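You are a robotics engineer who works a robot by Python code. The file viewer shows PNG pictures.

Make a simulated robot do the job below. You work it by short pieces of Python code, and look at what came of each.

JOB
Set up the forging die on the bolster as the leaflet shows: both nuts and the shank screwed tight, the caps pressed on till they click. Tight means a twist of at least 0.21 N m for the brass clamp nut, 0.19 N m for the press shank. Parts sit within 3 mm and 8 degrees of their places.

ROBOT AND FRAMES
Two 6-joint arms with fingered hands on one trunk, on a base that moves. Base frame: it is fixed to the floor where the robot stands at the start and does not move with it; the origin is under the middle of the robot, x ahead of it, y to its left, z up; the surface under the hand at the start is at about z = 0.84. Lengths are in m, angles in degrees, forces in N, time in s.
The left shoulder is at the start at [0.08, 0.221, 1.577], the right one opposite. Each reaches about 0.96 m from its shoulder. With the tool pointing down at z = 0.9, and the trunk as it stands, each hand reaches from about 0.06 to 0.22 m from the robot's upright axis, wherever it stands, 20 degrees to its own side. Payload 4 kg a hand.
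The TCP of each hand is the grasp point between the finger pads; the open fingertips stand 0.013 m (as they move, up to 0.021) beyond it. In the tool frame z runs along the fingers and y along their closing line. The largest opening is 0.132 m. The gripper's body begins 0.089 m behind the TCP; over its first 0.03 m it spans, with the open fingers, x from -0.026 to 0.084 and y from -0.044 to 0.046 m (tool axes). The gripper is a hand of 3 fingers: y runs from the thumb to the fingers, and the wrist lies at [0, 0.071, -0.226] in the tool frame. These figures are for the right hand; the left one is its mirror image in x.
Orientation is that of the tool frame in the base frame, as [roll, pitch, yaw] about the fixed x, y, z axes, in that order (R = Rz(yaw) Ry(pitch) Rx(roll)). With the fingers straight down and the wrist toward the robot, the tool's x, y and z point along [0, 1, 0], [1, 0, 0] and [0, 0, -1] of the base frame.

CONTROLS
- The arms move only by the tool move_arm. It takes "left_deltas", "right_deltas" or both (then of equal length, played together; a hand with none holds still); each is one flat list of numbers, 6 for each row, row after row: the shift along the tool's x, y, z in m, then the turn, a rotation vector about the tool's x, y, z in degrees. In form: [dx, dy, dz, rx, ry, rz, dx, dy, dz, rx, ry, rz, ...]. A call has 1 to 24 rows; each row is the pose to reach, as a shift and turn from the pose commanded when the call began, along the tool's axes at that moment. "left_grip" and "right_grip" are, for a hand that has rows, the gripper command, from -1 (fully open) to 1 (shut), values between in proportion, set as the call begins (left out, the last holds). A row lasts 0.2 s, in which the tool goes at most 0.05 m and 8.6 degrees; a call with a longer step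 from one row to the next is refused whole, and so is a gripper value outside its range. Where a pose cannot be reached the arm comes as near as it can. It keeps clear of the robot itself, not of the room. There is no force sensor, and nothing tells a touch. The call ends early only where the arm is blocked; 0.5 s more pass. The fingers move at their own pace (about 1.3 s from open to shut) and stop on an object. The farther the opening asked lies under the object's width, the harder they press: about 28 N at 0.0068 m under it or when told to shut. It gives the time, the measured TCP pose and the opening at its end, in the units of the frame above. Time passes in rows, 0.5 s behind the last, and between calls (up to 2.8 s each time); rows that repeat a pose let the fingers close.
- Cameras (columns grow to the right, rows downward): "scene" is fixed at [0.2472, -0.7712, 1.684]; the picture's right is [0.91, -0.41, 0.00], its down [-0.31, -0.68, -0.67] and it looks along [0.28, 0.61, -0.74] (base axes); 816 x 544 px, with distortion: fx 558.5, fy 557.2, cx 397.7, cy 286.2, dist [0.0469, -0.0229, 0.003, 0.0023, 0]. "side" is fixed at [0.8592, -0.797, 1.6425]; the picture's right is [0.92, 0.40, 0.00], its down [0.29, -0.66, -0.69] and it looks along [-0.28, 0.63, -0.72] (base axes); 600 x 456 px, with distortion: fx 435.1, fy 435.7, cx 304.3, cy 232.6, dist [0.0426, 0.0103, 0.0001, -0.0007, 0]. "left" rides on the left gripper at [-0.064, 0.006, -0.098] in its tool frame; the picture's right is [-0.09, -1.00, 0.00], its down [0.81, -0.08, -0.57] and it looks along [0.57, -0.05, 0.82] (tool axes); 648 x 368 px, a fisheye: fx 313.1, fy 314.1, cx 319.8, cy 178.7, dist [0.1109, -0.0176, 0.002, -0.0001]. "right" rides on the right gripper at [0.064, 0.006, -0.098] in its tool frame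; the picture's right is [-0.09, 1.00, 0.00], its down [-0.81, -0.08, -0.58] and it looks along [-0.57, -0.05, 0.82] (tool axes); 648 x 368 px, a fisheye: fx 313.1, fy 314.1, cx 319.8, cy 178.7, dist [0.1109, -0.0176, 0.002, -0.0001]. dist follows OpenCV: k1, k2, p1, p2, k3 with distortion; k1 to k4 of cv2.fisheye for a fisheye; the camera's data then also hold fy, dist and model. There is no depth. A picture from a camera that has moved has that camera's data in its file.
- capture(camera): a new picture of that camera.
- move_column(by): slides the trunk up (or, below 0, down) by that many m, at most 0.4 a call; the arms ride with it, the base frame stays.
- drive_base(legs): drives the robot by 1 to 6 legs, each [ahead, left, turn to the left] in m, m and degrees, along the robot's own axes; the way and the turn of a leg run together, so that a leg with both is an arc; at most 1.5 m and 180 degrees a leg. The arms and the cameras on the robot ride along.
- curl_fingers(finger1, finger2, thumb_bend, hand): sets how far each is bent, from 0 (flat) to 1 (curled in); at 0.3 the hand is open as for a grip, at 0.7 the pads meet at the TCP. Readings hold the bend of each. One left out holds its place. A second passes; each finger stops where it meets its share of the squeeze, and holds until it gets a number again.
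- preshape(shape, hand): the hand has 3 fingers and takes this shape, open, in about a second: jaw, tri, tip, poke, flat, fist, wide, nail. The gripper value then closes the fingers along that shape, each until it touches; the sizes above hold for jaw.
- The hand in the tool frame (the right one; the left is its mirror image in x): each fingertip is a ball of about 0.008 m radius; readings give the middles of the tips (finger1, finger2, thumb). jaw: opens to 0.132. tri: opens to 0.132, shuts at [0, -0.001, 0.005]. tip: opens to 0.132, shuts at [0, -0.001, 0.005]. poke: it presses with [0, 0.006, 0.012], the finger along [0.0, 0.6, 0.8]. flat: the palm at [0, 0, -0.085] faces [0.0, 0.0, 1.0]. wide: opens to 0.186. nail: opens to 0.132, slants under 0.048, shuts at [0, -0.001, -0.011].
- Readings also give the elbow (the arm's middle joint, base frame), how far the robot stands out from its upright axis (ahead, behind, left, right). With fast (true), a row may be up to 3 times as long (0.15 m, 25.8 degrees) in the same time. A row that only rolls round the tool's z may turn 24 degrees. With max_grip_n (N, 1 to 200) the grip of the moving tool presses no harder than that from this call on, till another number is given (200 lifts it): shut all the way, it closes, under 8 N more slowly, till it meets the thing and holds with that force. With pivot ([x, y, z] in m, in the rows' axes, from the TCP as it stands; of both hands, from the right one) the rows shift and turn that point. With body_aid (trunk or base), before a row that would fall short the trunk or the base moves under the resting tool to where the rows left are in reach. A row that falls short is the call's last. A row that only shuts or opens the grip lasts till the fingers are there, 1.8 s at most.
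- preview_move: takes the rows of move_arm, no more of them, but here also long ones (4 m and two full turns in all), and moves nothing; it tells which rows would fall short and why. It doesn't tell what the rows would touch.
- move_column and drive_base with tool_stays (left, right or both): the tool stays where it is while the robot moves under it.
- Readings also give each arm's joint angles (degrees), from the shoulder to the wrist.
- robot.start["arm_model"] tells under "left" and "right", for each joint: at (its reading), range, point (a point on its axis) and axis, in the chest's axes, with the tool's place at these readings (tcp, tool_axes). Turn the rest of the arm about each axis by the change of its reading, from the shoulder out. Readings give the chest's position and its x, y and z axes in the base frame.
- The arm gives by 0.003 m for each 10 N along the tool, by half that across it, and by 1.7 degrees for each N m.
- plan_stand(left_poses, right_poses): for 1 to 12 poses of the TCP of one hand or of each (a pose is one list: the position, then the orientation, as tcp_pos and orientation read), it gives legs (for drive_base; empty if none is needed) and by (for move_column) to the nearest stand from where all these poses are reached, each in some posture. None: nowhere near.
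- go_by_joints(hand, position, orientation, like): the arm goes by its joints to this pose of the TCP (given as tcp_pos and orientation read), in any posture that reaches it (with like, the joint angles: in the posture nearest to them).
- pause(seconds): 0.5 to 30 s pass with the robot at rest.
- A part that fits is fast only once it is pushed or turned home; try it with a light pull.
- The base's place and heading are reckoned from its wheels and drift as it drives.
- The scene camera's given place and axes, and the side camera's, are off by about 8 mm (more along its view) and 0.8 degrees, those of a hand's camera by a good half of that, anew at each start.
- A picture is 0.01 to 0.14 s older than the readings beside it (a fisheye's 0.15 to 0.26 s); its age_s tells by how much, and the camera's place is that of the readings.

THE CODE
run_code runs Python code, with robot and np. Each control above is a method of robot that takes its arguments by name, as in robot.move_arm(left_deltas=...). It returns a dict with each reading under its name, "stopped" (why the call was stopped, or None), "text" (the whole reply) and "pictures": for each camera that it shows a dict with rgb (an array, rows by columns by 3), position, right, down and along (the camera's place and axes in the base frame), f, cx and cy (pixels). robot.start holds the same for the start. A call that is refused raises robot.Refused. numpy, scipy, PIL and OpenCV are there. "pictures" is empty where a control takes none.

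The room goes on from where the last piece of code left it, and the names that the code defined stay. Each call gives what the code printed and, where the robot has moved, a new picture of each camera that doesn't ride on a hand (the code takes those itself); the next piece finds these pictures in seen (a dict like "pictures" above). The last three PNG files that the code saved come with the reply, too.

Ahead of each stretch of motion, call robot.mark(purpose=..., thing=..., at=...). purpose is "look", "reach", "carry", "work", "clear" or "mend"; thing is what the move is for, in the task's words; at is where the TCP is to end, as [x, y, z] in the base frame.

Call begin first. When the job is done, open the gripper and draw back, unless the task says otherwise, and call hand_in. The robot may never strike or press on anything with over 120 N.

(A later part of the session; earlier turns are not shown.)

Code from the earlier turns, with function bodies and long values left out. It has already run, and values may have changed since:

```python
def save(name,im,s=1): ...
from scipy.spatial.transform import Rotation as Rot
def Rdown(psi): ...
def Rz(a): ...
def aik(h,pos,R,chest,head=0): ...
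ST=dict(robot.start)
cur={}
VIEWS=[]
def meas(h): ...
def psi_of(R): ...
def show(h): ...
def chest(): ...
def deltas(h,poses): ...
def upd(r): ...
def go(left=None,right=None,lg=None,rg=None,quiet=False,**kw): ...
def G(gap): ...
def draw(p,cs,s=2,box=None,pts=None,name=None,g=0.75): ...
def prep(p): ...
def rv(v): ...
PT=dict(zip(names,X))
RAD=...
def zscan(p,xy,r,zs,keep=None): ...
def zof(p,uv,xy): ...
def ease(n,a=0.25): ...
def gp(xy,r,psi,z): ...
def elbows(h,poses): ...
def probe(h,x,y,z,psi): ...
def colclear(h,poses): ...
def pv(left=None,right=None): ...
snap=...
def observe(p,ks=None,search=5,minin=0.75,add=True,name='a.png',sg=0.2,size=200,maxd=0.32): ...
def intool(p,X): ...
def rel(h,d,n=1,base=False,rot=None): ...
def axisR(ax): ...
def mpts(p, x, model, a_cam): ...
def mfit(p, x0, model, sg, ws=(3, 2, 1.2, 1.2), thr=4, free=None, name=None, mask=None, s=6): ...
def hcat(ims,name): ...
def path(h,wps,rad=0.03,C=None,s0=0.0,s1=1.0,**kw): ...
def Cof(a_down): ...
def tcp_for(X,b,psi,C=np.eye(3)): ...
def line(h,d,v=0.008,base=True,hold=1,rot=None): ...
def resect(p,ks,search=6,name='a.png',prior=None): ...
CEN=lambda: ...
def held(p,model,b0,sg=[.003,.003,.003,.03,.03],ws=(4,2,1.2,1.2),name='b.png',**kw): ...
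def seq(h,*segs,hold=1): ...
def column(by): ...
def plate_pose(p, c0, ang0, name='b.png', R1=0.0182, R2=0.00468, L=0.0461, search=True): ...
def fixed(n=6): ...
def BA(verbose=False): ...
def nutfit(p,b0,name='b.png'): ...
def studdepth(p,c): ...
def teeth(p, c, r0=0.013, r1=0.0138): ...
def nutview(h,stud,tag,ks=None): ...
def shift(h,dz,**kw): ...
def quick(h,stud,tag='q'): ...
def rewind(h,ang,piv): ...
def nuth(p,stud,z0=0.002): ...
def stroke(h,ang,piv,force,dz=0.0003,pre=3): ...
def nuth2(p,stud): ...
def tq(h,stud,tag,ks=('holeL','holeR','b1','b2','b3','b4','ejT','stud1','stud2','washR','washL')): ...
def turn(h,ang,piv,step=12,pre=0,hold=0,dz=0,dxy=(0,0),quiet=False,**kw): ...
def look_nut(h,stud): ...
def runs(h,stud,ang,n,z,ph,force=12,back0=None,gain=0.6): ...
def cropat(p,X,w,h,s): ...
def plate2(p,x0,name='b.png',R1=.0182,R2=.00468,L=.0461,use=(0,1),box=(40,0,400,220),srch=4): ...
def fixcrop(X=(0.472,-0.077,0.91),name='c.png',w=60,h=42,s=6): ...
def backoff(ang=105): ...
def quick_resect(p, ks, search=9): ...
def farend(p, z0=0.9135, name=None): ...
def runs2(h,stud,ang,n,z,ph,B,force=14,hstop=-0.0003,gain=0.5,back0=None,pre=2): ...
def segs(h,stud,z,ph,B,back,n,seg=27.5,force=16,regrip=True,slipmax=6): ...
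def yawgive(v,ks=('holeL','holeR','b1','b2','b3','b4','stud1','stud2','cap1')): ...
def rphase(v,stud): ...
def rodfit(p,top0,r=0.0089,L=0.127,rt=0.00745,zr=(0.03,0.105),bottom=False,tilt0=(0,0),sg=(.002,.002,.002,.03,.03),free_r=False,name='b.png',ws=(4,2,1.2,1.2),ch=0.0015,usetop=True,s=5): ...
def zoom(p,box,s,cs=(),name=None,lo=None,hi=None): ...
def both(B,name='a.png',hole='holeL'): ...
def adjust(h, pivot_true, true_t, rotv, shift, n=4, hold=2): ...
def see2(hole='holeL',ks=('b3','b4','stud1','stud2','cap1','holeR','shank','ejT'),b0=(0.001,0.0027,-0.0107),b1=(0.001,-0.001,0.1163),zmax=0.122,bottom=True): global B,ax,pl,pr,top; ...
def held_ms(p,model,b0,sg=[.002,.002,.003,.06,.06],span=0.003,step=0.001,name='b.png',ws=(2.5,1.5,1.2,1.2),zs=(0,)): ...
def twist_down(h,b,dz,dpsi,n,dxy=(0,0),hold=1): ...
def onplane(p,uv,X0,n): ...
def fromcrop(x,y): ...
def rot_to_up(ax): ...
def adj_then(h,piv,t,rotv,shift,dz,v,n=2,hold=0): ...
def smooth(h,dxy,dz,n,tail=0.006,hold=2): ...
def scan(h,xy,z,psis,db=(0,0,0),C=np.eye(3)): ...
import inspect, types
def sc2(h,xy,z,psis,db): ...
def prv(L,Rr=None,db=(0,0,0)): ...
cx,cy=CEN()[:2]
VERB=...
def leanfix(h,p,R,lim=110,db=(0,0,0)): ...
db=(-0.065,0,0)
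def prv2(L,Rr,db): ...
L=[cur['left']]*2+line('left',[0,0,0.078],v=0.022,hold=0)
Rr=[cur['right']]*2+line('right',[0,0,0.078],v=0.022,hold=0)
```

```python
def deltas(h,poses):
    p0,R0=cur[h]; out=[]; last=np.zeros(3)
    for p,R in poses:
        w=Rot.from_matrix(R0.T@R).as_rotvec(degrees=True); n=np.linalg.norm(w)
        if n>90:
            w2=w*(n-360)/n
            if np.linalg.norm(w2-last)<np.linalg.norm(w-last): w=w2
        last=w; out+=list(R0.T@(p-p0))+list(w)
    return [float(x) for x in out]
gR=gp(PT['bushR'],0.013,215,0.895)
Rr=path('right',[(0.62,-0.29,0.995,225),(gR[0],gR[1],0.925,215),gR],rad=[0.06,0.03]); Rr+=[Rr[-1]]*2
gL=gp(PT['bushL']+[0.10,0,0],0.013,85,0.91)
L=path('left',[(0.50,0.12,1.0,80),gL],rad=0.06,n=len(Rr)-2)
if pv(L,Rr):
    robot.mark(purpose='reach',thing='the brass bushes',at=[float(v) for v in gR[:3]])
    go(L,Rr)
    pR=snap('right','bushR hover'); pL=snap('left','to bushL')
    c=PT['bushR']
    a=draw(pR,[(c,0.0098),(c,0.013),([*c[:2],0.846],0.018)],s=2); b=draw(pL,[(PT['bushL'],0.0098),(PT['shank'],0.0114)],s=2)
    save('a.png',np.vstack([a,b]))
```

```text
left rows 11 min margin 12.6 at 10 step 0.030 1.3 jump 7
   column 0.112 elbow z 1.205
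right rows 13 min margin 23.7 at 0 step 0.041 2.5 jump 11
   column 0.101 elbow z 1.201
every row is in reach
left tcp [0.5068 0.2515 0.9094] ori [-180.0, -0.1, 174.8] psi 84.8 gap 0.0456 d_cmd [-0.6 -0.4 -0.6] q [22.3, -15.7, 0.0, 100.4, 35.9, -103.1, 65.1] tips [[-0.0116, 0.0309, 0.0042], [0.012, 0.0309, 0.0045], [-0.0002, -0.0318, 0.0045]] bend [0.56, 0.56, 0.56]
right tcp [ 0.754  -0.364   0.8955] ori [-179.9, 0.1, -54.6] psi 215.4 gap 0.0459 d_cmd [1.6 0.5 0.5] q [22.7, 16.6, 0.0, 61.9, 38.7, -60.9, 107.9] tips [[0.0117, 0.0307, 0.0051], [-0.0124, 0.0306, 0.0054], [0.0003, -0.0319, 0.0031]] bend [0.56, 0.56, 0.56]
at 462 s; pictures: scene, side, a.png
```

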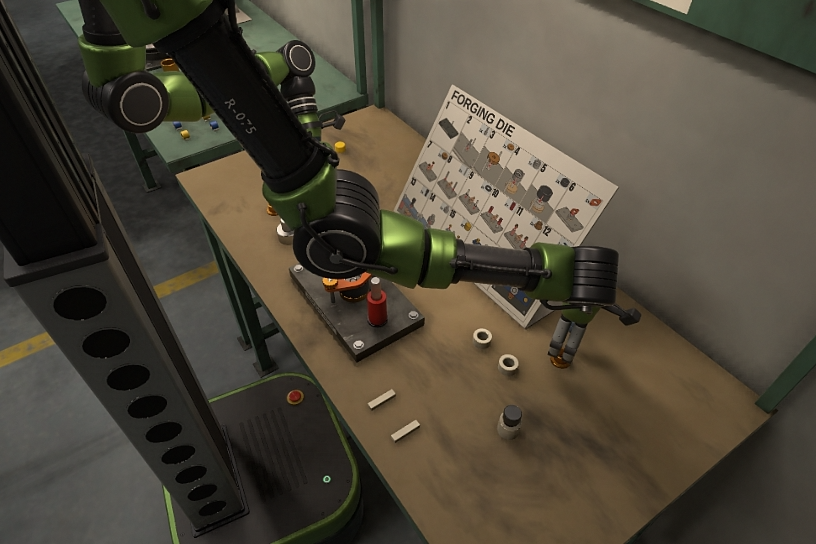

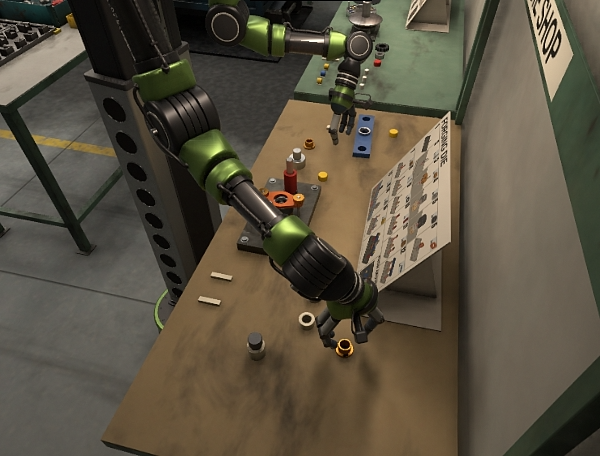

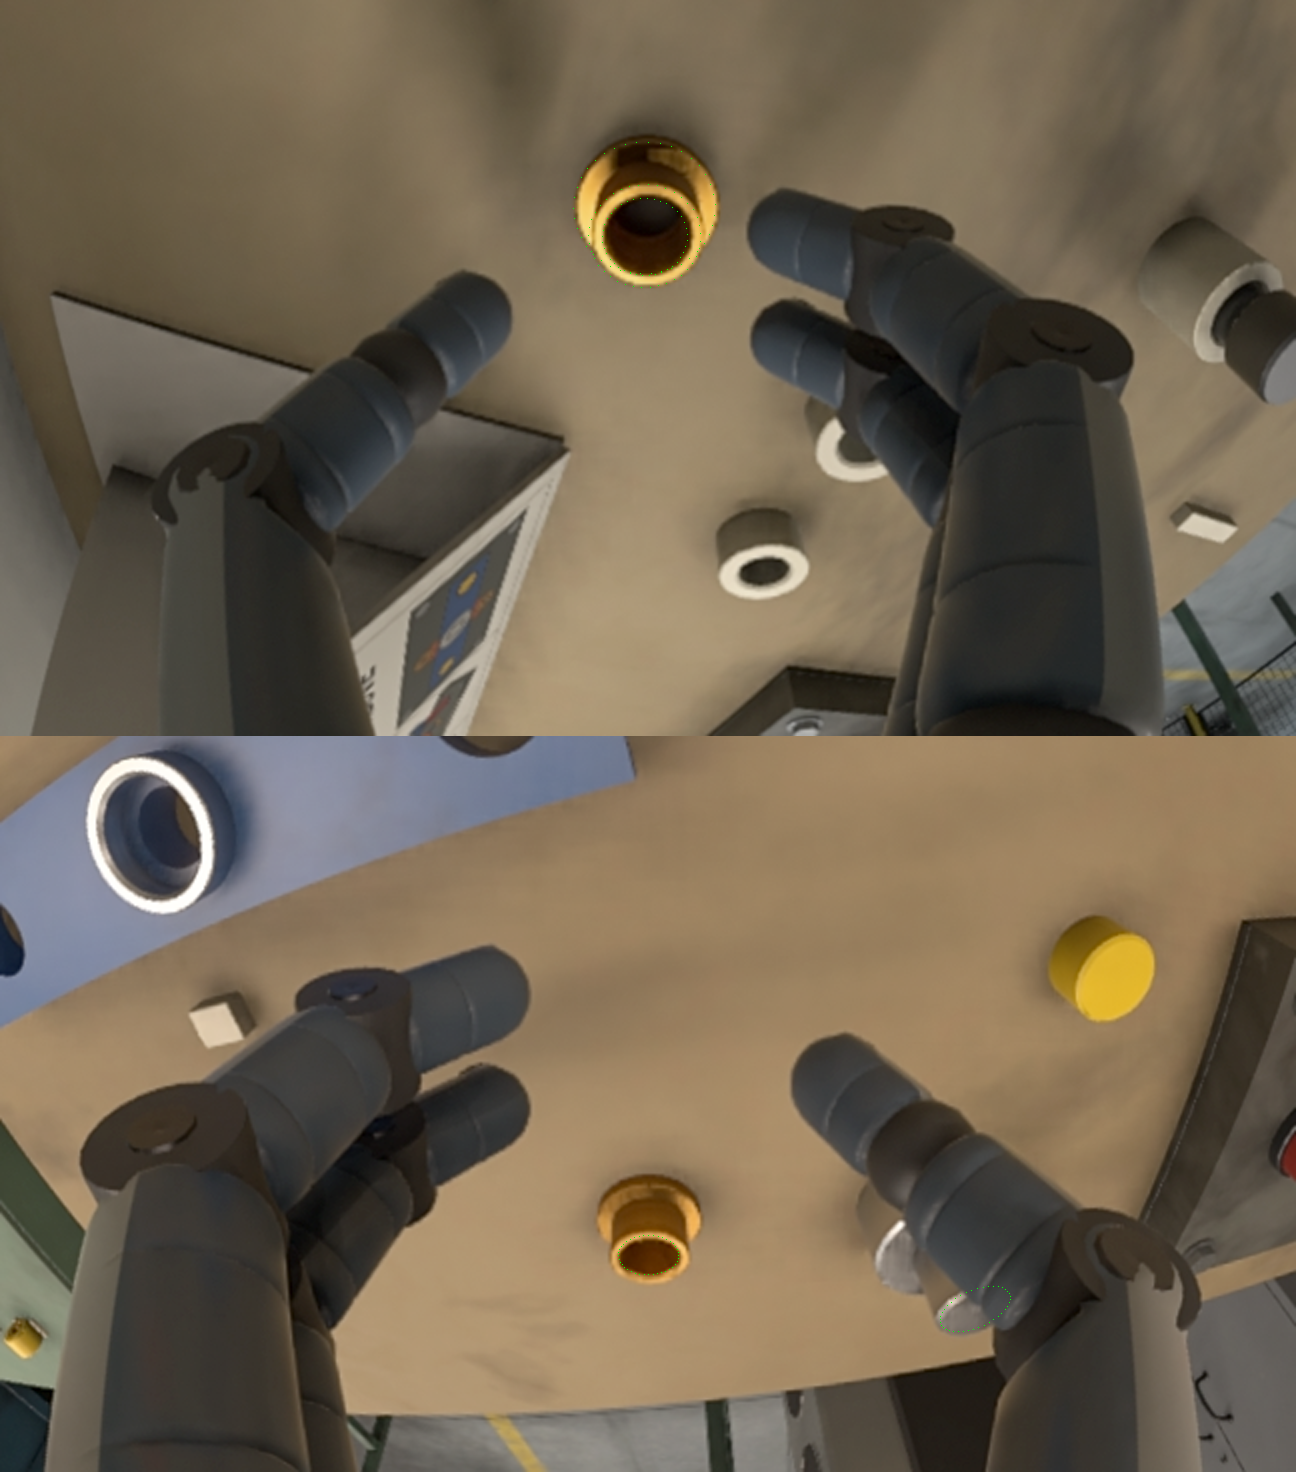

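```python
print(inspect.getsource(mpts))
BM=[(0,0.0098,-180,180,40),(0,0.0127,-180,180,40),(-0.0170,0.018,-110,110,30),(-0.0214,0.018,-60,60,14)]
x,im=mfit(pR,[*PT['bushR'],0,0],BM,[.003,.003,.0005,.002,.002],free=[(0,1),(1,1),([2,3],1),(2,0),(3,0)],s=7)
save('b.png',hcat([im,zoom(pR,(275,55,375,155),7)]))
print(intool(pR,x[:3])*1000, pR['t'], cur['right'][0])
```

```text
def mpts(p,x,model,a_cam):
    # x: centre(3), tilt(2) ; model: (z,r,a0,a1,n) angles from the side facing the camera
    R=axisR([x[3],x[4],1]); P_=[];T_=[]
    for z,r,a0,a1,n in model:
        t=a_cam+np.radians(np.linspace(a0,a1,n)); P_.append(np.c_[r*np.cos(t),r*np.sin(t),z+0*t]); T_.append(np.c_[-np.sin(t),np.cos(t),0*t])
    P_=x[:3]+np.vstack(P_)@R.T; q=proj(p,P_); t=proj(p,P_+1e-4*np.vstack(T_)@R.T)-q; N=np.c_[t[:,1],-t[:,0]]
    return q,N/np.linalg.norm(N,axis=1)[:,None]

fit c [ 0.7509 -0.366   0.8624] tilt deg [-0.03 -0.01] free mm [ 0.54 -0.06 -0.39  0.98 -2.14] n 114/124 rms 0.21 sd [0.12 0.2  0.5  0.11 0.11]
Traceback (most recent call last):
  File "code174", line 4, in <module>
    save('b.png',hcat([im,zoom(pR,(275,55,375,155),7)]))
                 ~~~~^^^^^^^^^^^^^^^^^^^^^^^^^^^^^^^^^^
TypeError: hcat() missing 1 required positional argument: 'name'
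at 462 s; pictures: none, as the robot has not moved
```

```python
hcat([im,zoom(pR,(275,55,375,155),7)],'b.png')
print(intool(pR,x[:3])*1000, pR['t'], cur['right'][0])
```

```text
[ 0.0413  3.1669 33.5451] [ 0.7534 -0.3642  0.8959] [ 0.7524 -0.3645  0.895 ]
at 462 s; pictures: b.png
```

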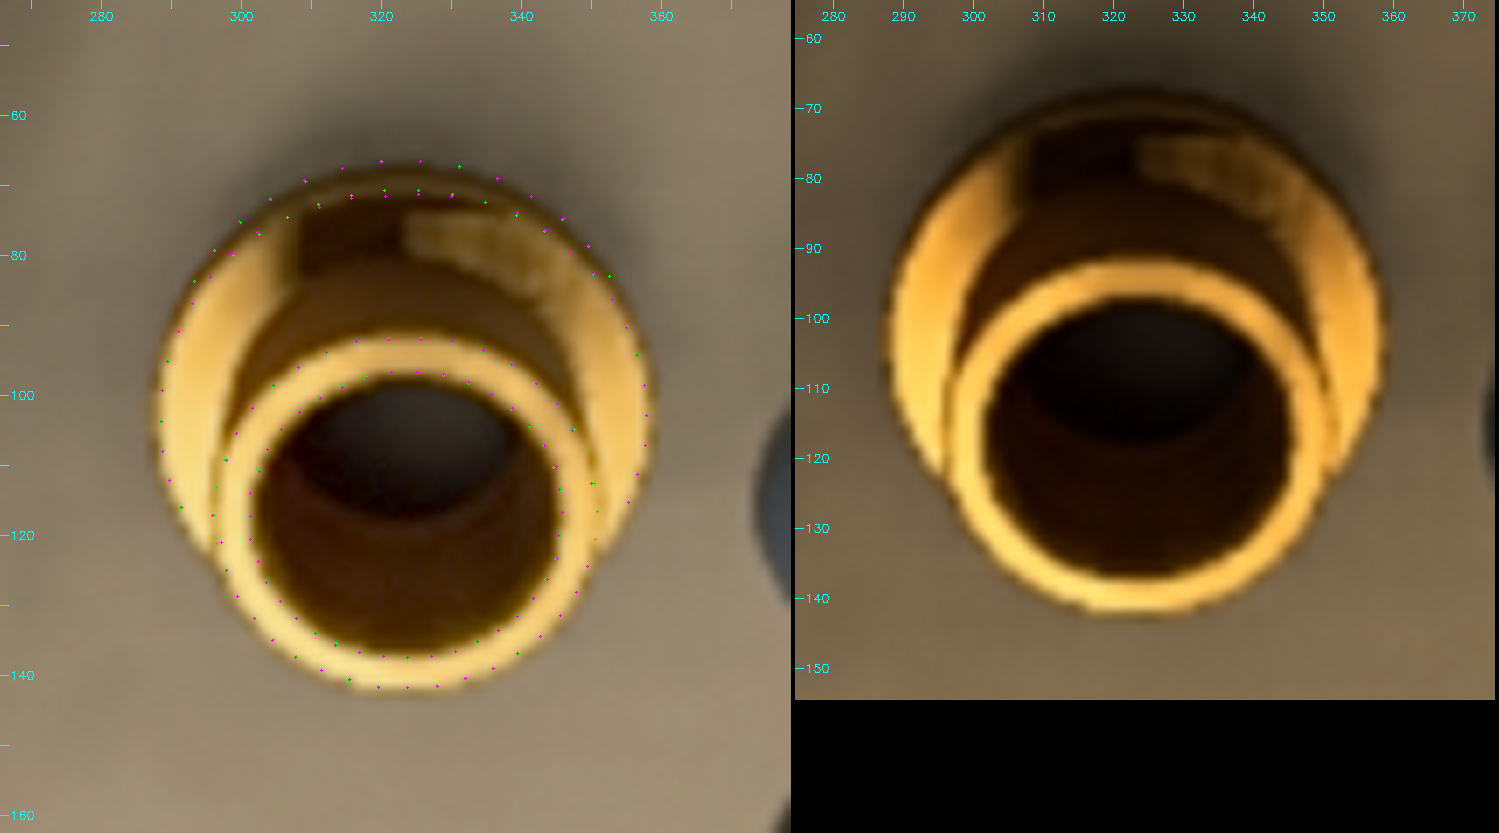

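```python
BM=[(0,0.01034,-180,180,40),(0,0.01264,-180,180,40),(-0.016,0.0176,-110,110,30)]
y=cur['right'][1][:,1]
Rr=smooth('right',y[:2]*0.0012,-0.0352,4,hold=0)
if pv(None,Rr):
    go(right=Rr,quiet=True)
    robot.mark(purpose='reach',thing='the brass bush',at=[float(v) for v in cur['right'][0]])
    go(right=[cur['right']]*3,rg=1,max_grip_n=9)
    pR=snap('right','bushR gripped')
    c,ax,x=held_ms(pR,BM,[0,0.0014,-0.002],zs=(-0.001,0,0.001))
    draw(pR,[],s=2,name='a.png')
```

```text
right rows 7 min margin 47.7 at 6 step 0.010 0.0 jump 3
   column 0.316 elbow z 1.233
every row is in reach
right tcp [ 0.7512 -0.3638  0.8607] ori [-179.9, 0.1, -54.6] psi 215.4 gap 0.0199 d_cmd [-0.2  1.4  0.9] q [22.9, 18.9, 0.0, 52.2, 41.7, -55.4, 102.1] tips [[0.0114, 0.0165, 0.0058], [-0.0122, 0.0152, 0.0045], [-0.0008, -0.0177, 0.0041]] bend [0.65, 0.66, 0.64]
fit c [ 0.751  -0.3658  0.8635] tilt deg [-0.35 -1.36] free mm [] n 95/110 rms 0.25 sd [0.06 0.09 0.18 0.27 0.29]
in tool [ 1.28  0.72 -2.71] axis [ 0.0141  0.0176 -0.9997]
at 467 s; pictures: scene, side, b.png, a.png
```

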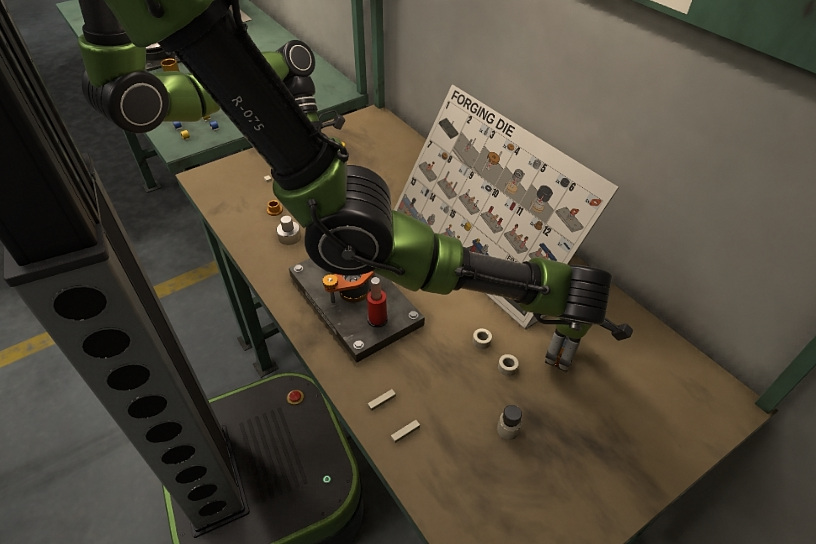

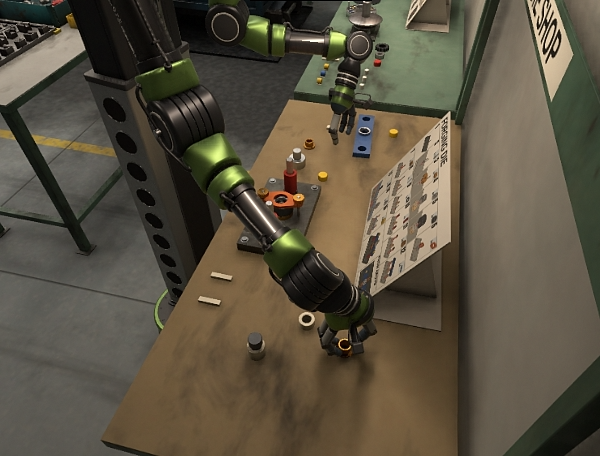

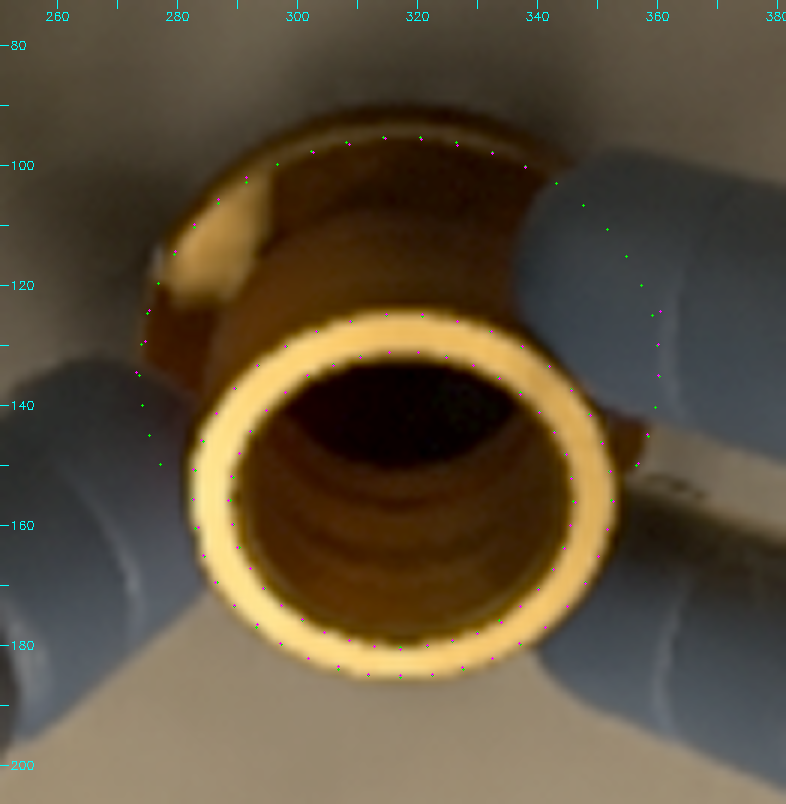

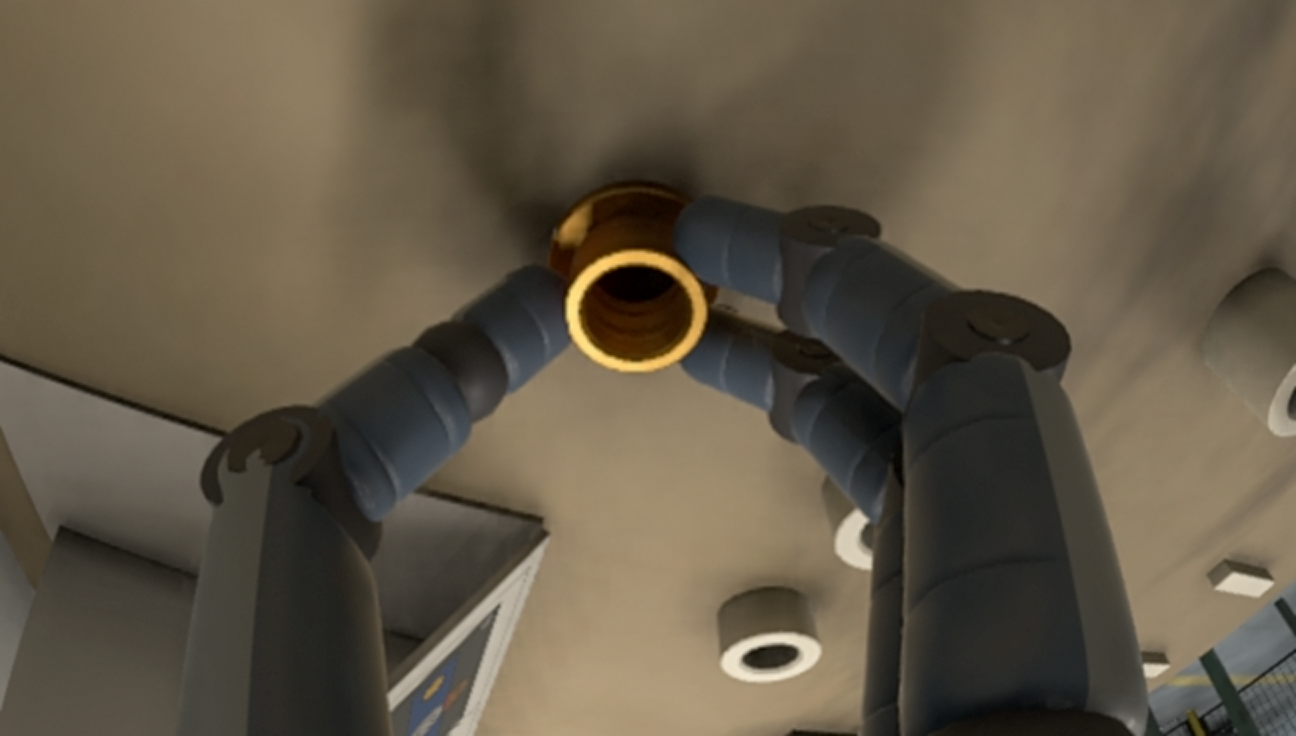

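```python
bR=np.array([0.0012,0.0007,0.0188])
T_=tcp_for(PT['topR']+[0.10,0,0.009],bR,235)
p0=cur['right'][0]
Rr=path('right',[(p0[0],p0[1],0.92,215),(0.66,-0.29,0.99,225),T_],rad=[0.03,0.06])
if pv(None,Rr):
    robot.mark(purpose='carry',thing='the brass bush',at=[0.4857,-0.1605,1.003])
    go(right=Rr)
    b0=np.array(ST['robot x, y, heading']); ch0=np.array(ST['chest position'])
    r=upd(robot.drive_base(legs=[[-0.10,0,0]])); print(r['text'][:300])
    b1=np.array(ST['robot x, y, heading']); print(b0,b1,ch0,ST['chest position'])
    Q=Rz(b1[2]-b0[2])
    for h in cur:
        p,R=cur[h]; cur[h]=(Q@(p-[b0[0],b0[1],0])+[b1[0],b1[1],0],Q@R); show(h)
    pR=snap('right','bushR over pillar'); pL=snap('left','bushL hover')
    quick_resect(pR,['topR','b1','b2','b3','b4','stud1','stud2','ejT']); quick_resect(pL,['bushL','shank','cap1'])
    a=draw(pR,[(PT[k],RAD[k]) for k in ['topR','b1','b2','b3','b4','stud1','stud2','ejT']],s=2); b=draw(pL,[(PT['bushL'],0.0098),(PT['shank'],0.0114)],s=2)
    save('a.png',np.vstack([a,b]))
```

```text
right rows 10 min margin 32.4 at 9 step 0.041 3.0 jump 12
   column 0.136 elbow z 1.201
every row is in reach
right tcp [ 0.5846 -0.1559  1.0037] ori [-180.0, -0.2, -34.9] psi 235.1 gap 0.0184 d_cmd [-0.5  3.3  0.9] q [-1.5, -14.9, 0.0, 115.6, 32.1, -76.3, 125.5] tips [[0.0114, 0.0165, 0.0058], [-0.0113, 0.0148, 0.0048], [-0.0003, -0.018, 0.0026]] bend [0.65, 0.66, 0.64]
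clock: 471.1
left_tcp_pos: [0.4091, 0.2517, 0.9086]
left_orientation: [-180.0, 0.0, 174.8]
left_finger_gap: 0.0456
left_shape: jaw
left_bend: [0.56, 0.56, 0.56]
left_fingertips: [[-0.0116, 0.0309, 0.0042], [0.012, 0.0309, 0.0045], [-0.0002, -0.0318, 0.0045]]
left_joint angles: [22.3, -15.7, 0.0, 100
[ 0.1794 -0.0021  0.2   ] [ 0.0796 -0.0026 -0.2   ] [ 0.1816 -0.0003  1.5766] [0.0858, -0.0025, 1.5766]
left tcp [0.4091 0.2517 0.9086] ori [-180.0, 0.0, 174.8] psi 84.8 gap 0.0456 d_cmd [-0.3  2.6 -1.4] q [22.3, -15.7, 0.0, 100.5, 35.9, -103.0, 65.0] tips [[-0.0116, 0.0309, 0.0042], [0.012, 0.0309, 0.0045], [-0.0002, -0.0318, 0.0045]] bend [0.56, 0.56, 0.56]
right tcp [ 0.4887 -0.1566  1.0043] ori [-179.9, 0.0, -35.0] psi 235.0 gap 0.0176 d_cmd [4.5 6.  1.5] q [-1.4, -14.9, 0.0, 115.5, 32.2, -76.3, 125.4] tips [[0.0117, 0.0151, 0.0048], [-0.0113, 0.0148, 0.0048], [0.0005, -0.0179, 0.0037]] bend [0.65, 0.66, 0.64]
view 183 ['b1', 'b3', 'b4', 'stud1', 'stud2'] res px 0.74 d [-5.03  0.89  0.05  0.06 -0.06 -0.03] true-cmd [-1.    5.52  0.85]
view 184 ['shank'] res px 0.02 d [-4.12  0.21  1.26 -0.01  0.   -0.07] true-cmd [-4.9   3.57 -0.05]
at 471 s; pictures: scene, side, a.png
```

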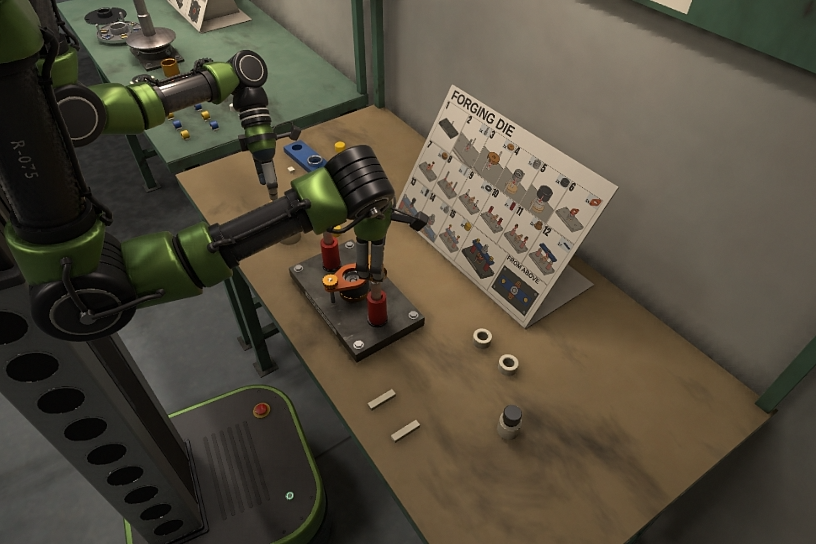

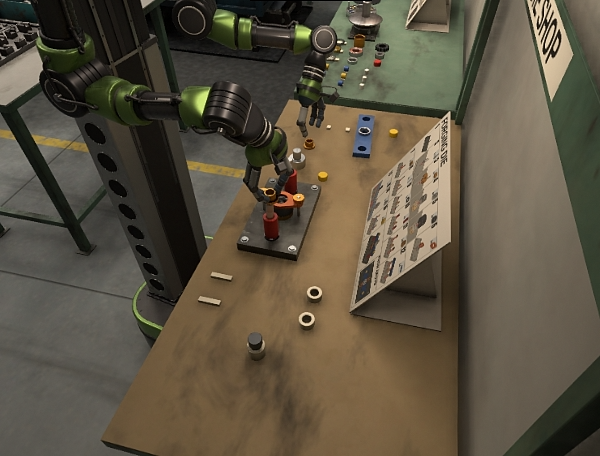

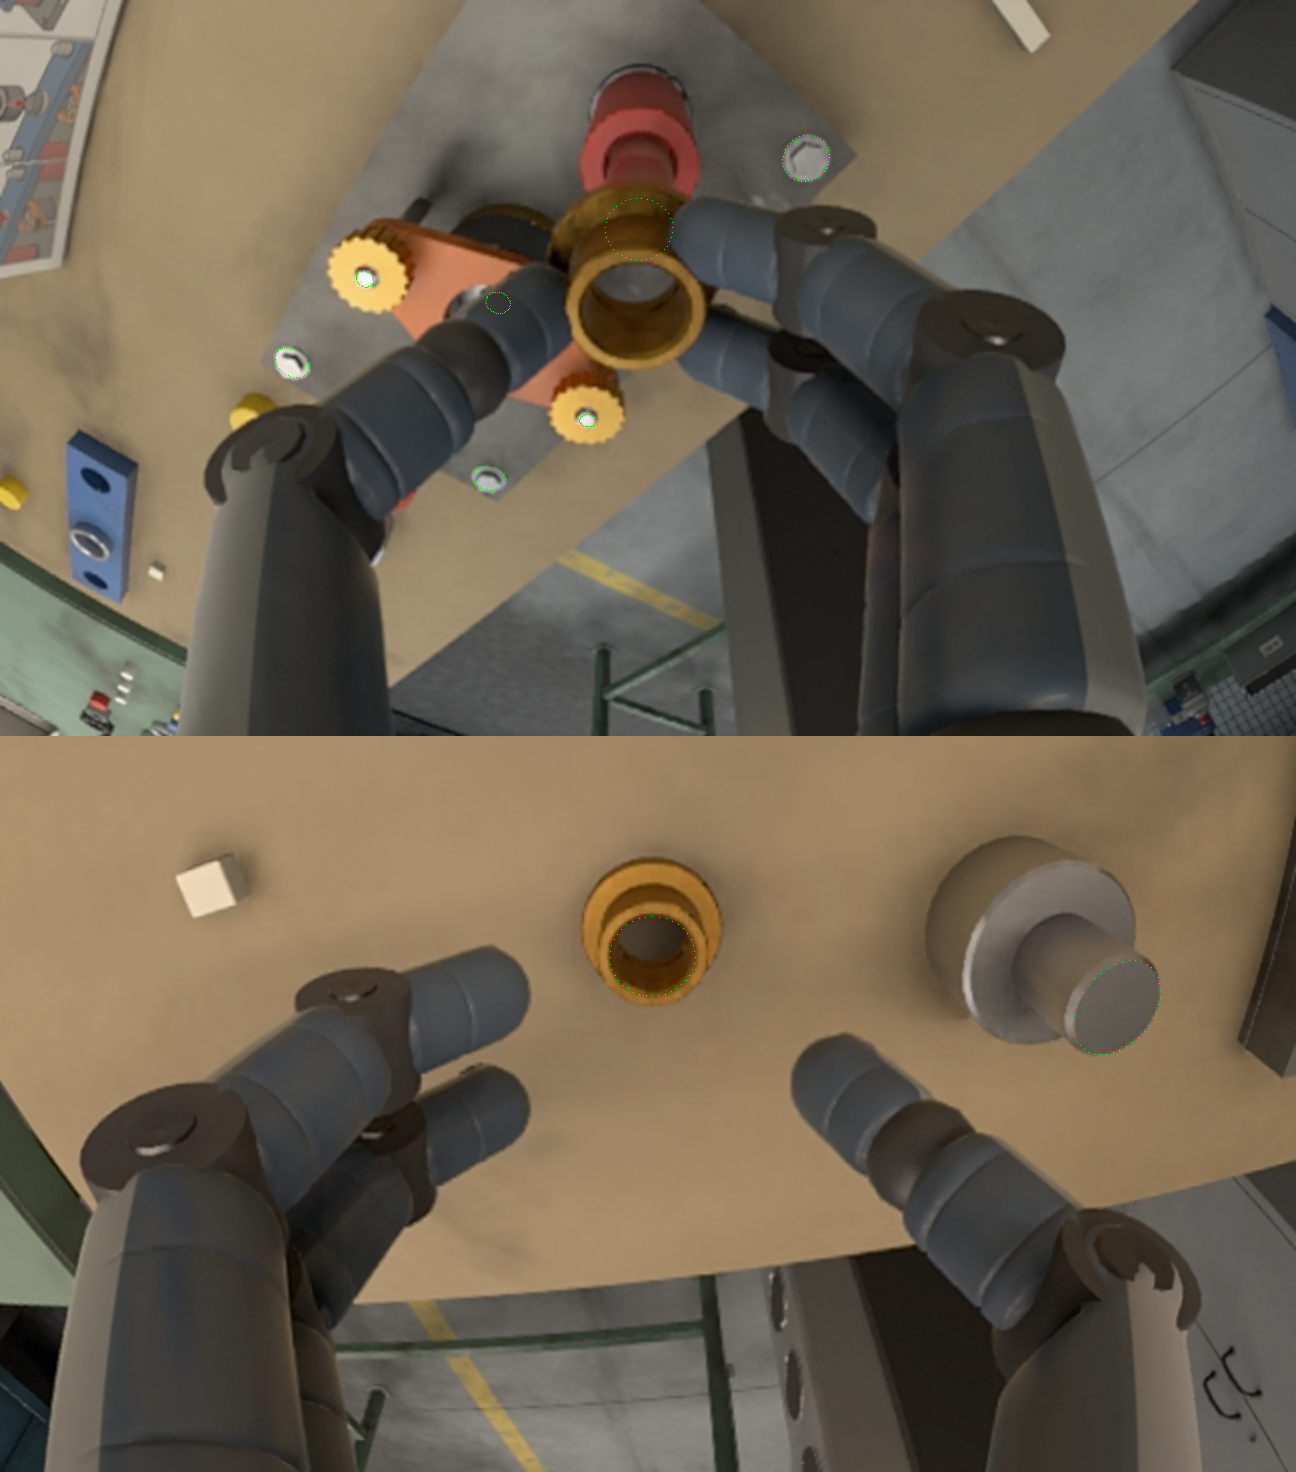

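```python
Qi=Q.T
for h in cur:
    p,R=cur[h]; p_old=Qi@(p-[b1[0],b1[1],0])+[b0[0],b0[1],0]; cur[h]=(p_old+[-0.1018,0.0008,0],Qi@R); print(h,cur[h][0],psi_of(cur[h][1]))
OFF=np.array([-0.0047,0.0005,0])
_prep=prep
def prep(p):
    _prep(p); p['tm']=p['tm']+OFF
def chest(): return np.array([0.0795+0.0,0.0,ST['chest position'][2]]),0.1
def show(h):
    p,R=meas(h); print(h,'tcp',np.round(p+OFF,4),'ori',ST[h+'_orientation'],'psi %.1f'%psi_of(R),'gap',ST[h+'_finger_gap'],'d_cmd',np.round((p+OFF-cur[h][0])*1000,1),'q',ST[h+'_joint angles'],'tips',ST[h+'_fingertips'],'bend',ST[h+'_bend'])
for h in cur: print(np.round(aik(h,*cur[h],*chest()),1),ST[h+'_joint angles'])
pR=snap('right','bushR over pillar',6); pL=snap('left','bushL hover',6)
quick_resect(pR,['b1','b2','b3','b4','stud1','stud2']); quick_resect(pL,['bushL','shank','cap1'])
cR,axR,xR=held_ms(pR,BM[:2]+[(-0.016,0.0176,-85,35,24)],[0.001,0.0007,-0.0027],zs=(-0.001,0,0.001),name='a.png')
print('bottom',cR-axR*0.0215,'pillar',PT['topR'])
xL,im=mfit(pL,[*PT['bushL'],0,0],BM,[.003,.003,.0005,.002,.002],s=7,name='b.png'); print(intool(pL,xL[:3])*1000)
```

```text
left [0.4056 0.2527 0.91  ] 85.0
right [ 0.4833 -0.1584  1.0028] 234.99999999999994
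[  21.5  -14.7    0.    99.5   36.1 -102.5   65.8] [22.3, -15.7, 0.0, 100.5, 35.9, -103.0, 65.0]
[ -0.9 -14.    0.  114.5  32.4 -76.6 125.1] [-1.4, -14.9, 0.0, 115.5, 32.2, -76.3, 125.4]
view 185 ['b1', 'b3', 'b4', 'stud1', 'stud2'] res px 0.73 d [-0.37  0.39  0.04  0.07 -0.07 -0.04] true-cmd [-0.15  1.39  0.84]
view 186 ['shank'] res px 0.01 d [ 0.18 -0.83  0.71 -0.   -0.    0.  ] true-cmd [-1.53 -0.57 -0.59]
fit c [ 0.4846 -0.1589  1.0072] tilt deg [-1.13  0.03] free mm [] n 83/104 rms 0.36 sd [0.09 0.08 0.2  0.35 0.3 ]
in tool [ 2.2   0.65 -3.52] axis [-0.0163  0.008  -0.9998]
bottom [ 0.485  -0.1589  0.9857] pillar [ 0.4857 -0.1605  0.975 ]
fit c [0.4072 0.2527 0.8616] tilt deg [0.02 0.04] free mm [] n 91/110 rms 0.39 sd [0.1  0.04 0.27 0.11 0.11]
[-3.1139  0.8823 47.7915]
at 471 s; pictures: a.png, b.png
```

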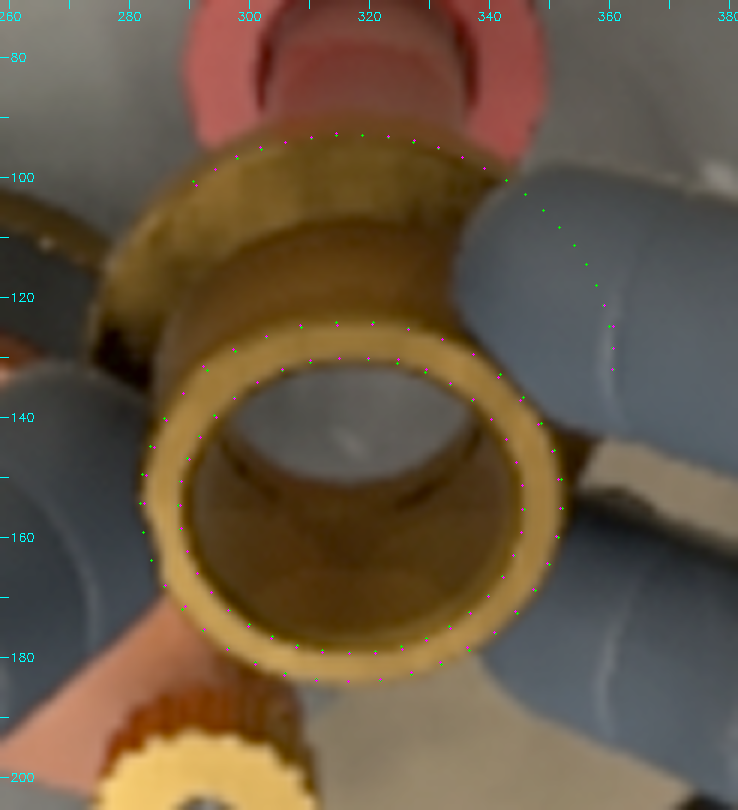

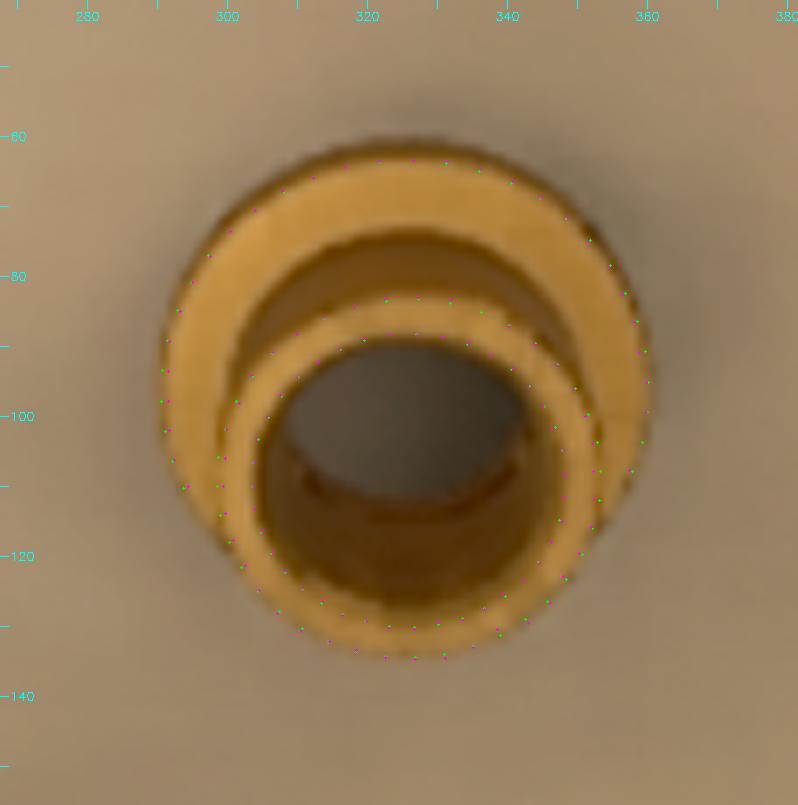

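```python
v=VIEWS[179]
SM=[(0,0.0168,-125,125,40),(0,0.0105,-80,80,16)]
xs,im1=mfit(v,[*PT['holeR'][:2],0.932,0,0],SM,[.0006,.0006,.004,.002,.002],free=[(0,1),(1,1)],s=6)
SM2=[(0,0.0168+xs[5],-100,100,40),(0,0.0105+xs[6],-80,80,16)]
xs2,im2=mfit(pR,[*xs[:3],0,0],SM2,[.002,.002,.0003,.002,.002],s=6)
v=VIEWS[178]
xs3,im3=mfit(v,[*PT['holeL'][:2],0.932,0,0],SM,[.0006,.0006,.004,.002,.002],free=[(0,1),(1,1)],s=5)
hcat([im1,im2,im3],'a.png')
print(pR['t'],pR['Rt'][:,2])
```

```text
fit c [ 0.4856 -0.1606  0.9314] tilt deg [-0. -0.] free mm [0.08 0.12] n 50/56 rms 0.28 sd [0.44 0.35 1.51 0.11 0.11]
fit c [ 0.4854 -0.1604  0.9313] tilt deg [0.   0.01] free mm [] n 51/56 rms 0.34 sd [0.08 0.08 0.28 0.11 0.11]
fit c [0.458  0.0075 0.9318] tilt deg [-0.   -0.01] free mm [0.05 0.22] n 50/56 rms 0.34 sd [0.55 0.1  1.49 0.11 0.11]
[ 0.4831 -0.1571  1.0036] [ 0.0017  0.0022 -1.    ]
at 471 s; pictures: a.png
```

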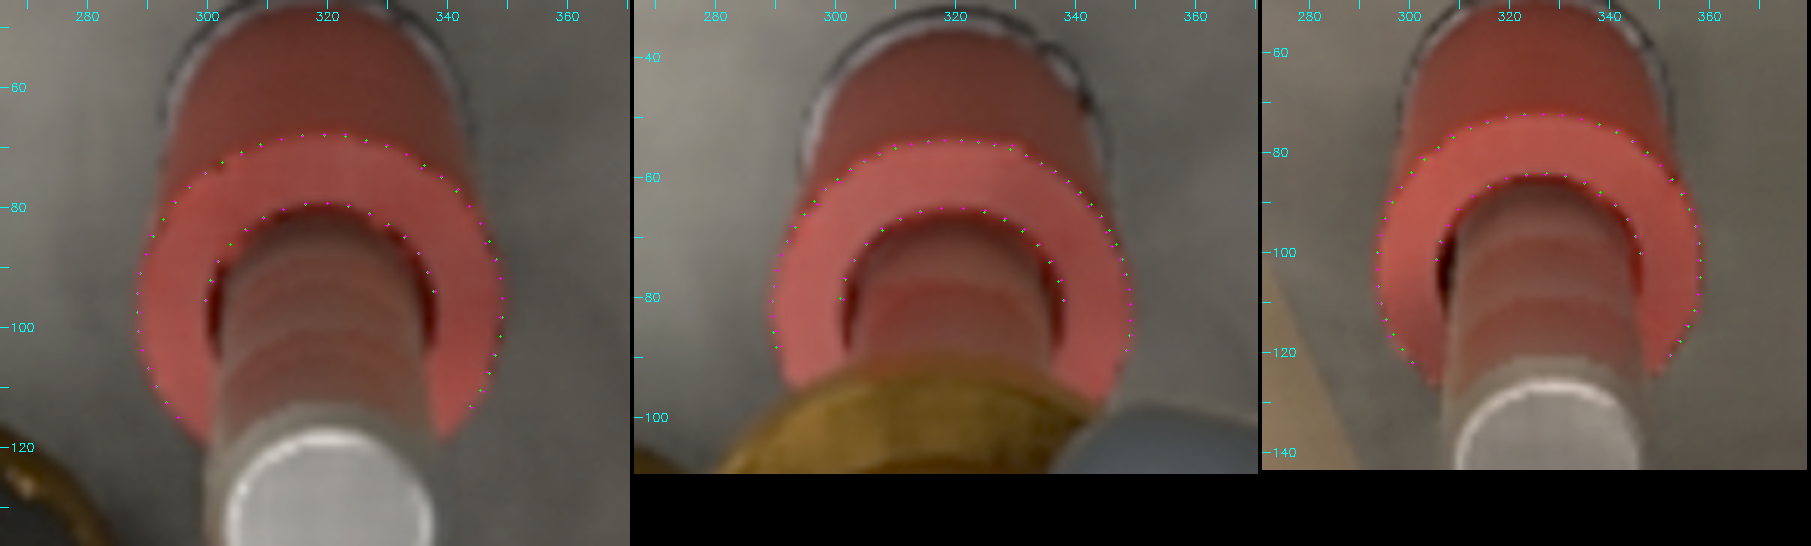

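```python
Rr=adj_then('right',[0,0,0],[0,0,0],[0,0,0],[0.0015,-0.0022,-0.003],-0.017,0.005,n=2,hold=2)
Rl=cur['left'][1]; d=Rl@np.array([-0.0032,0.0,0])
L=smooth('left',d[:2],-0.0492,5,hold=0)
if pv(L,Rr):
    robot.mark(purpose='carry',thing='the brass bush',at=[0.4857,-0.1605,0.983])
    go(L,Rr)
    pR=snap('right','bushR started'); 
    quick_resect(pR,['b1','b2','b3','b4','stud1','stud2'])
    cR,axR,xR=held_ms(pR,BM[:2]+[(-0.016,0.0176,-85,35,24)],[0.001,0.0007,-0.0027],zs=(-0.001,0,0.001),name=None)
    pL=snap('left','bushL around'); cL,axL,xL=held_ms(pL,BM,[0,0.001,-0.002],zs=(-0.001,0,0.001),name=None)
    save('a.png',np.vstack([draw(pR,[(PT['topR'],0.00745)],s=2),draw(pL,[],s=2)]))
```

```text
left rows 8 min margin 13.5 at 0 step 0.012 0.0 jump 3
   column 0.120 elbow z 1.202
right rows 9 min margin 32.9 at 0 step 0.005 0.0 jump 1
   column 0.137 elbow z 1.204
every row is in reach
left tcp [0.4067 0.2518 0.8609] ori [-179.9, 0.0, 174.7] psi 84.7 gap 0.0456 d_cmd [-2.1 -0.6  0.1] q [22.0, -13.2, 0.0, 89.8, 35.2, -96.2, 60.5] tips [[-0.0116, 0.0309, 0.0042], [0.012, 0.0309, 0.0045], [-0.0002, -0.0318, 0.0045]] bend [0.56, 0.56, 0.56]
right tcp [ 0.4826 -0.1585  0.9843] ori [-179.8, -0.1, -35.0] psi 235.0 gap 0.0177 d_cmd [-2.2  2.1  1.5] q [-1.0, -14.8, 0.0, 112.0, 32.8, -73.7, 123.2] tips [[0.0117, 0.0151, 0.0048], [-0.0113, 0.0148, 0.0048], [0.0005, -0.0179, 0.0037]] bend [0.65, 0.66, 0.64]
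view 187 ['b1', 'b3', 'stud1', 'stud2'] res px 0.77 d [ 4.13 -0.25 -1.61  0.08 -0.   -0.02] true-cmd [ 2.12  1.29 -0.36]
fit c [ 0.4882 -0.1611  0.9859] tilt deg [-1.31  0.02] free mm [] n 77/104 rms 0.36 sd [0.1  0.08 0.2  0.42 0.32]
in tool [ 2.05  0.66 -3.48] axis [-0.0182  0.0086 -0.9998]
fit c [0.4027 0.2531 0.8624] tilt deg [-0.32  0.04] free mm [] n 89/110 rms 0.37 sd [0.12 0.04 0.18 0.26 0.24]
in tool [ 3.41  0.05 -1.75] axis [ 0.0056 -0.0014 -1.    ]
at 473 s; pictures: scene, side, a.png
```

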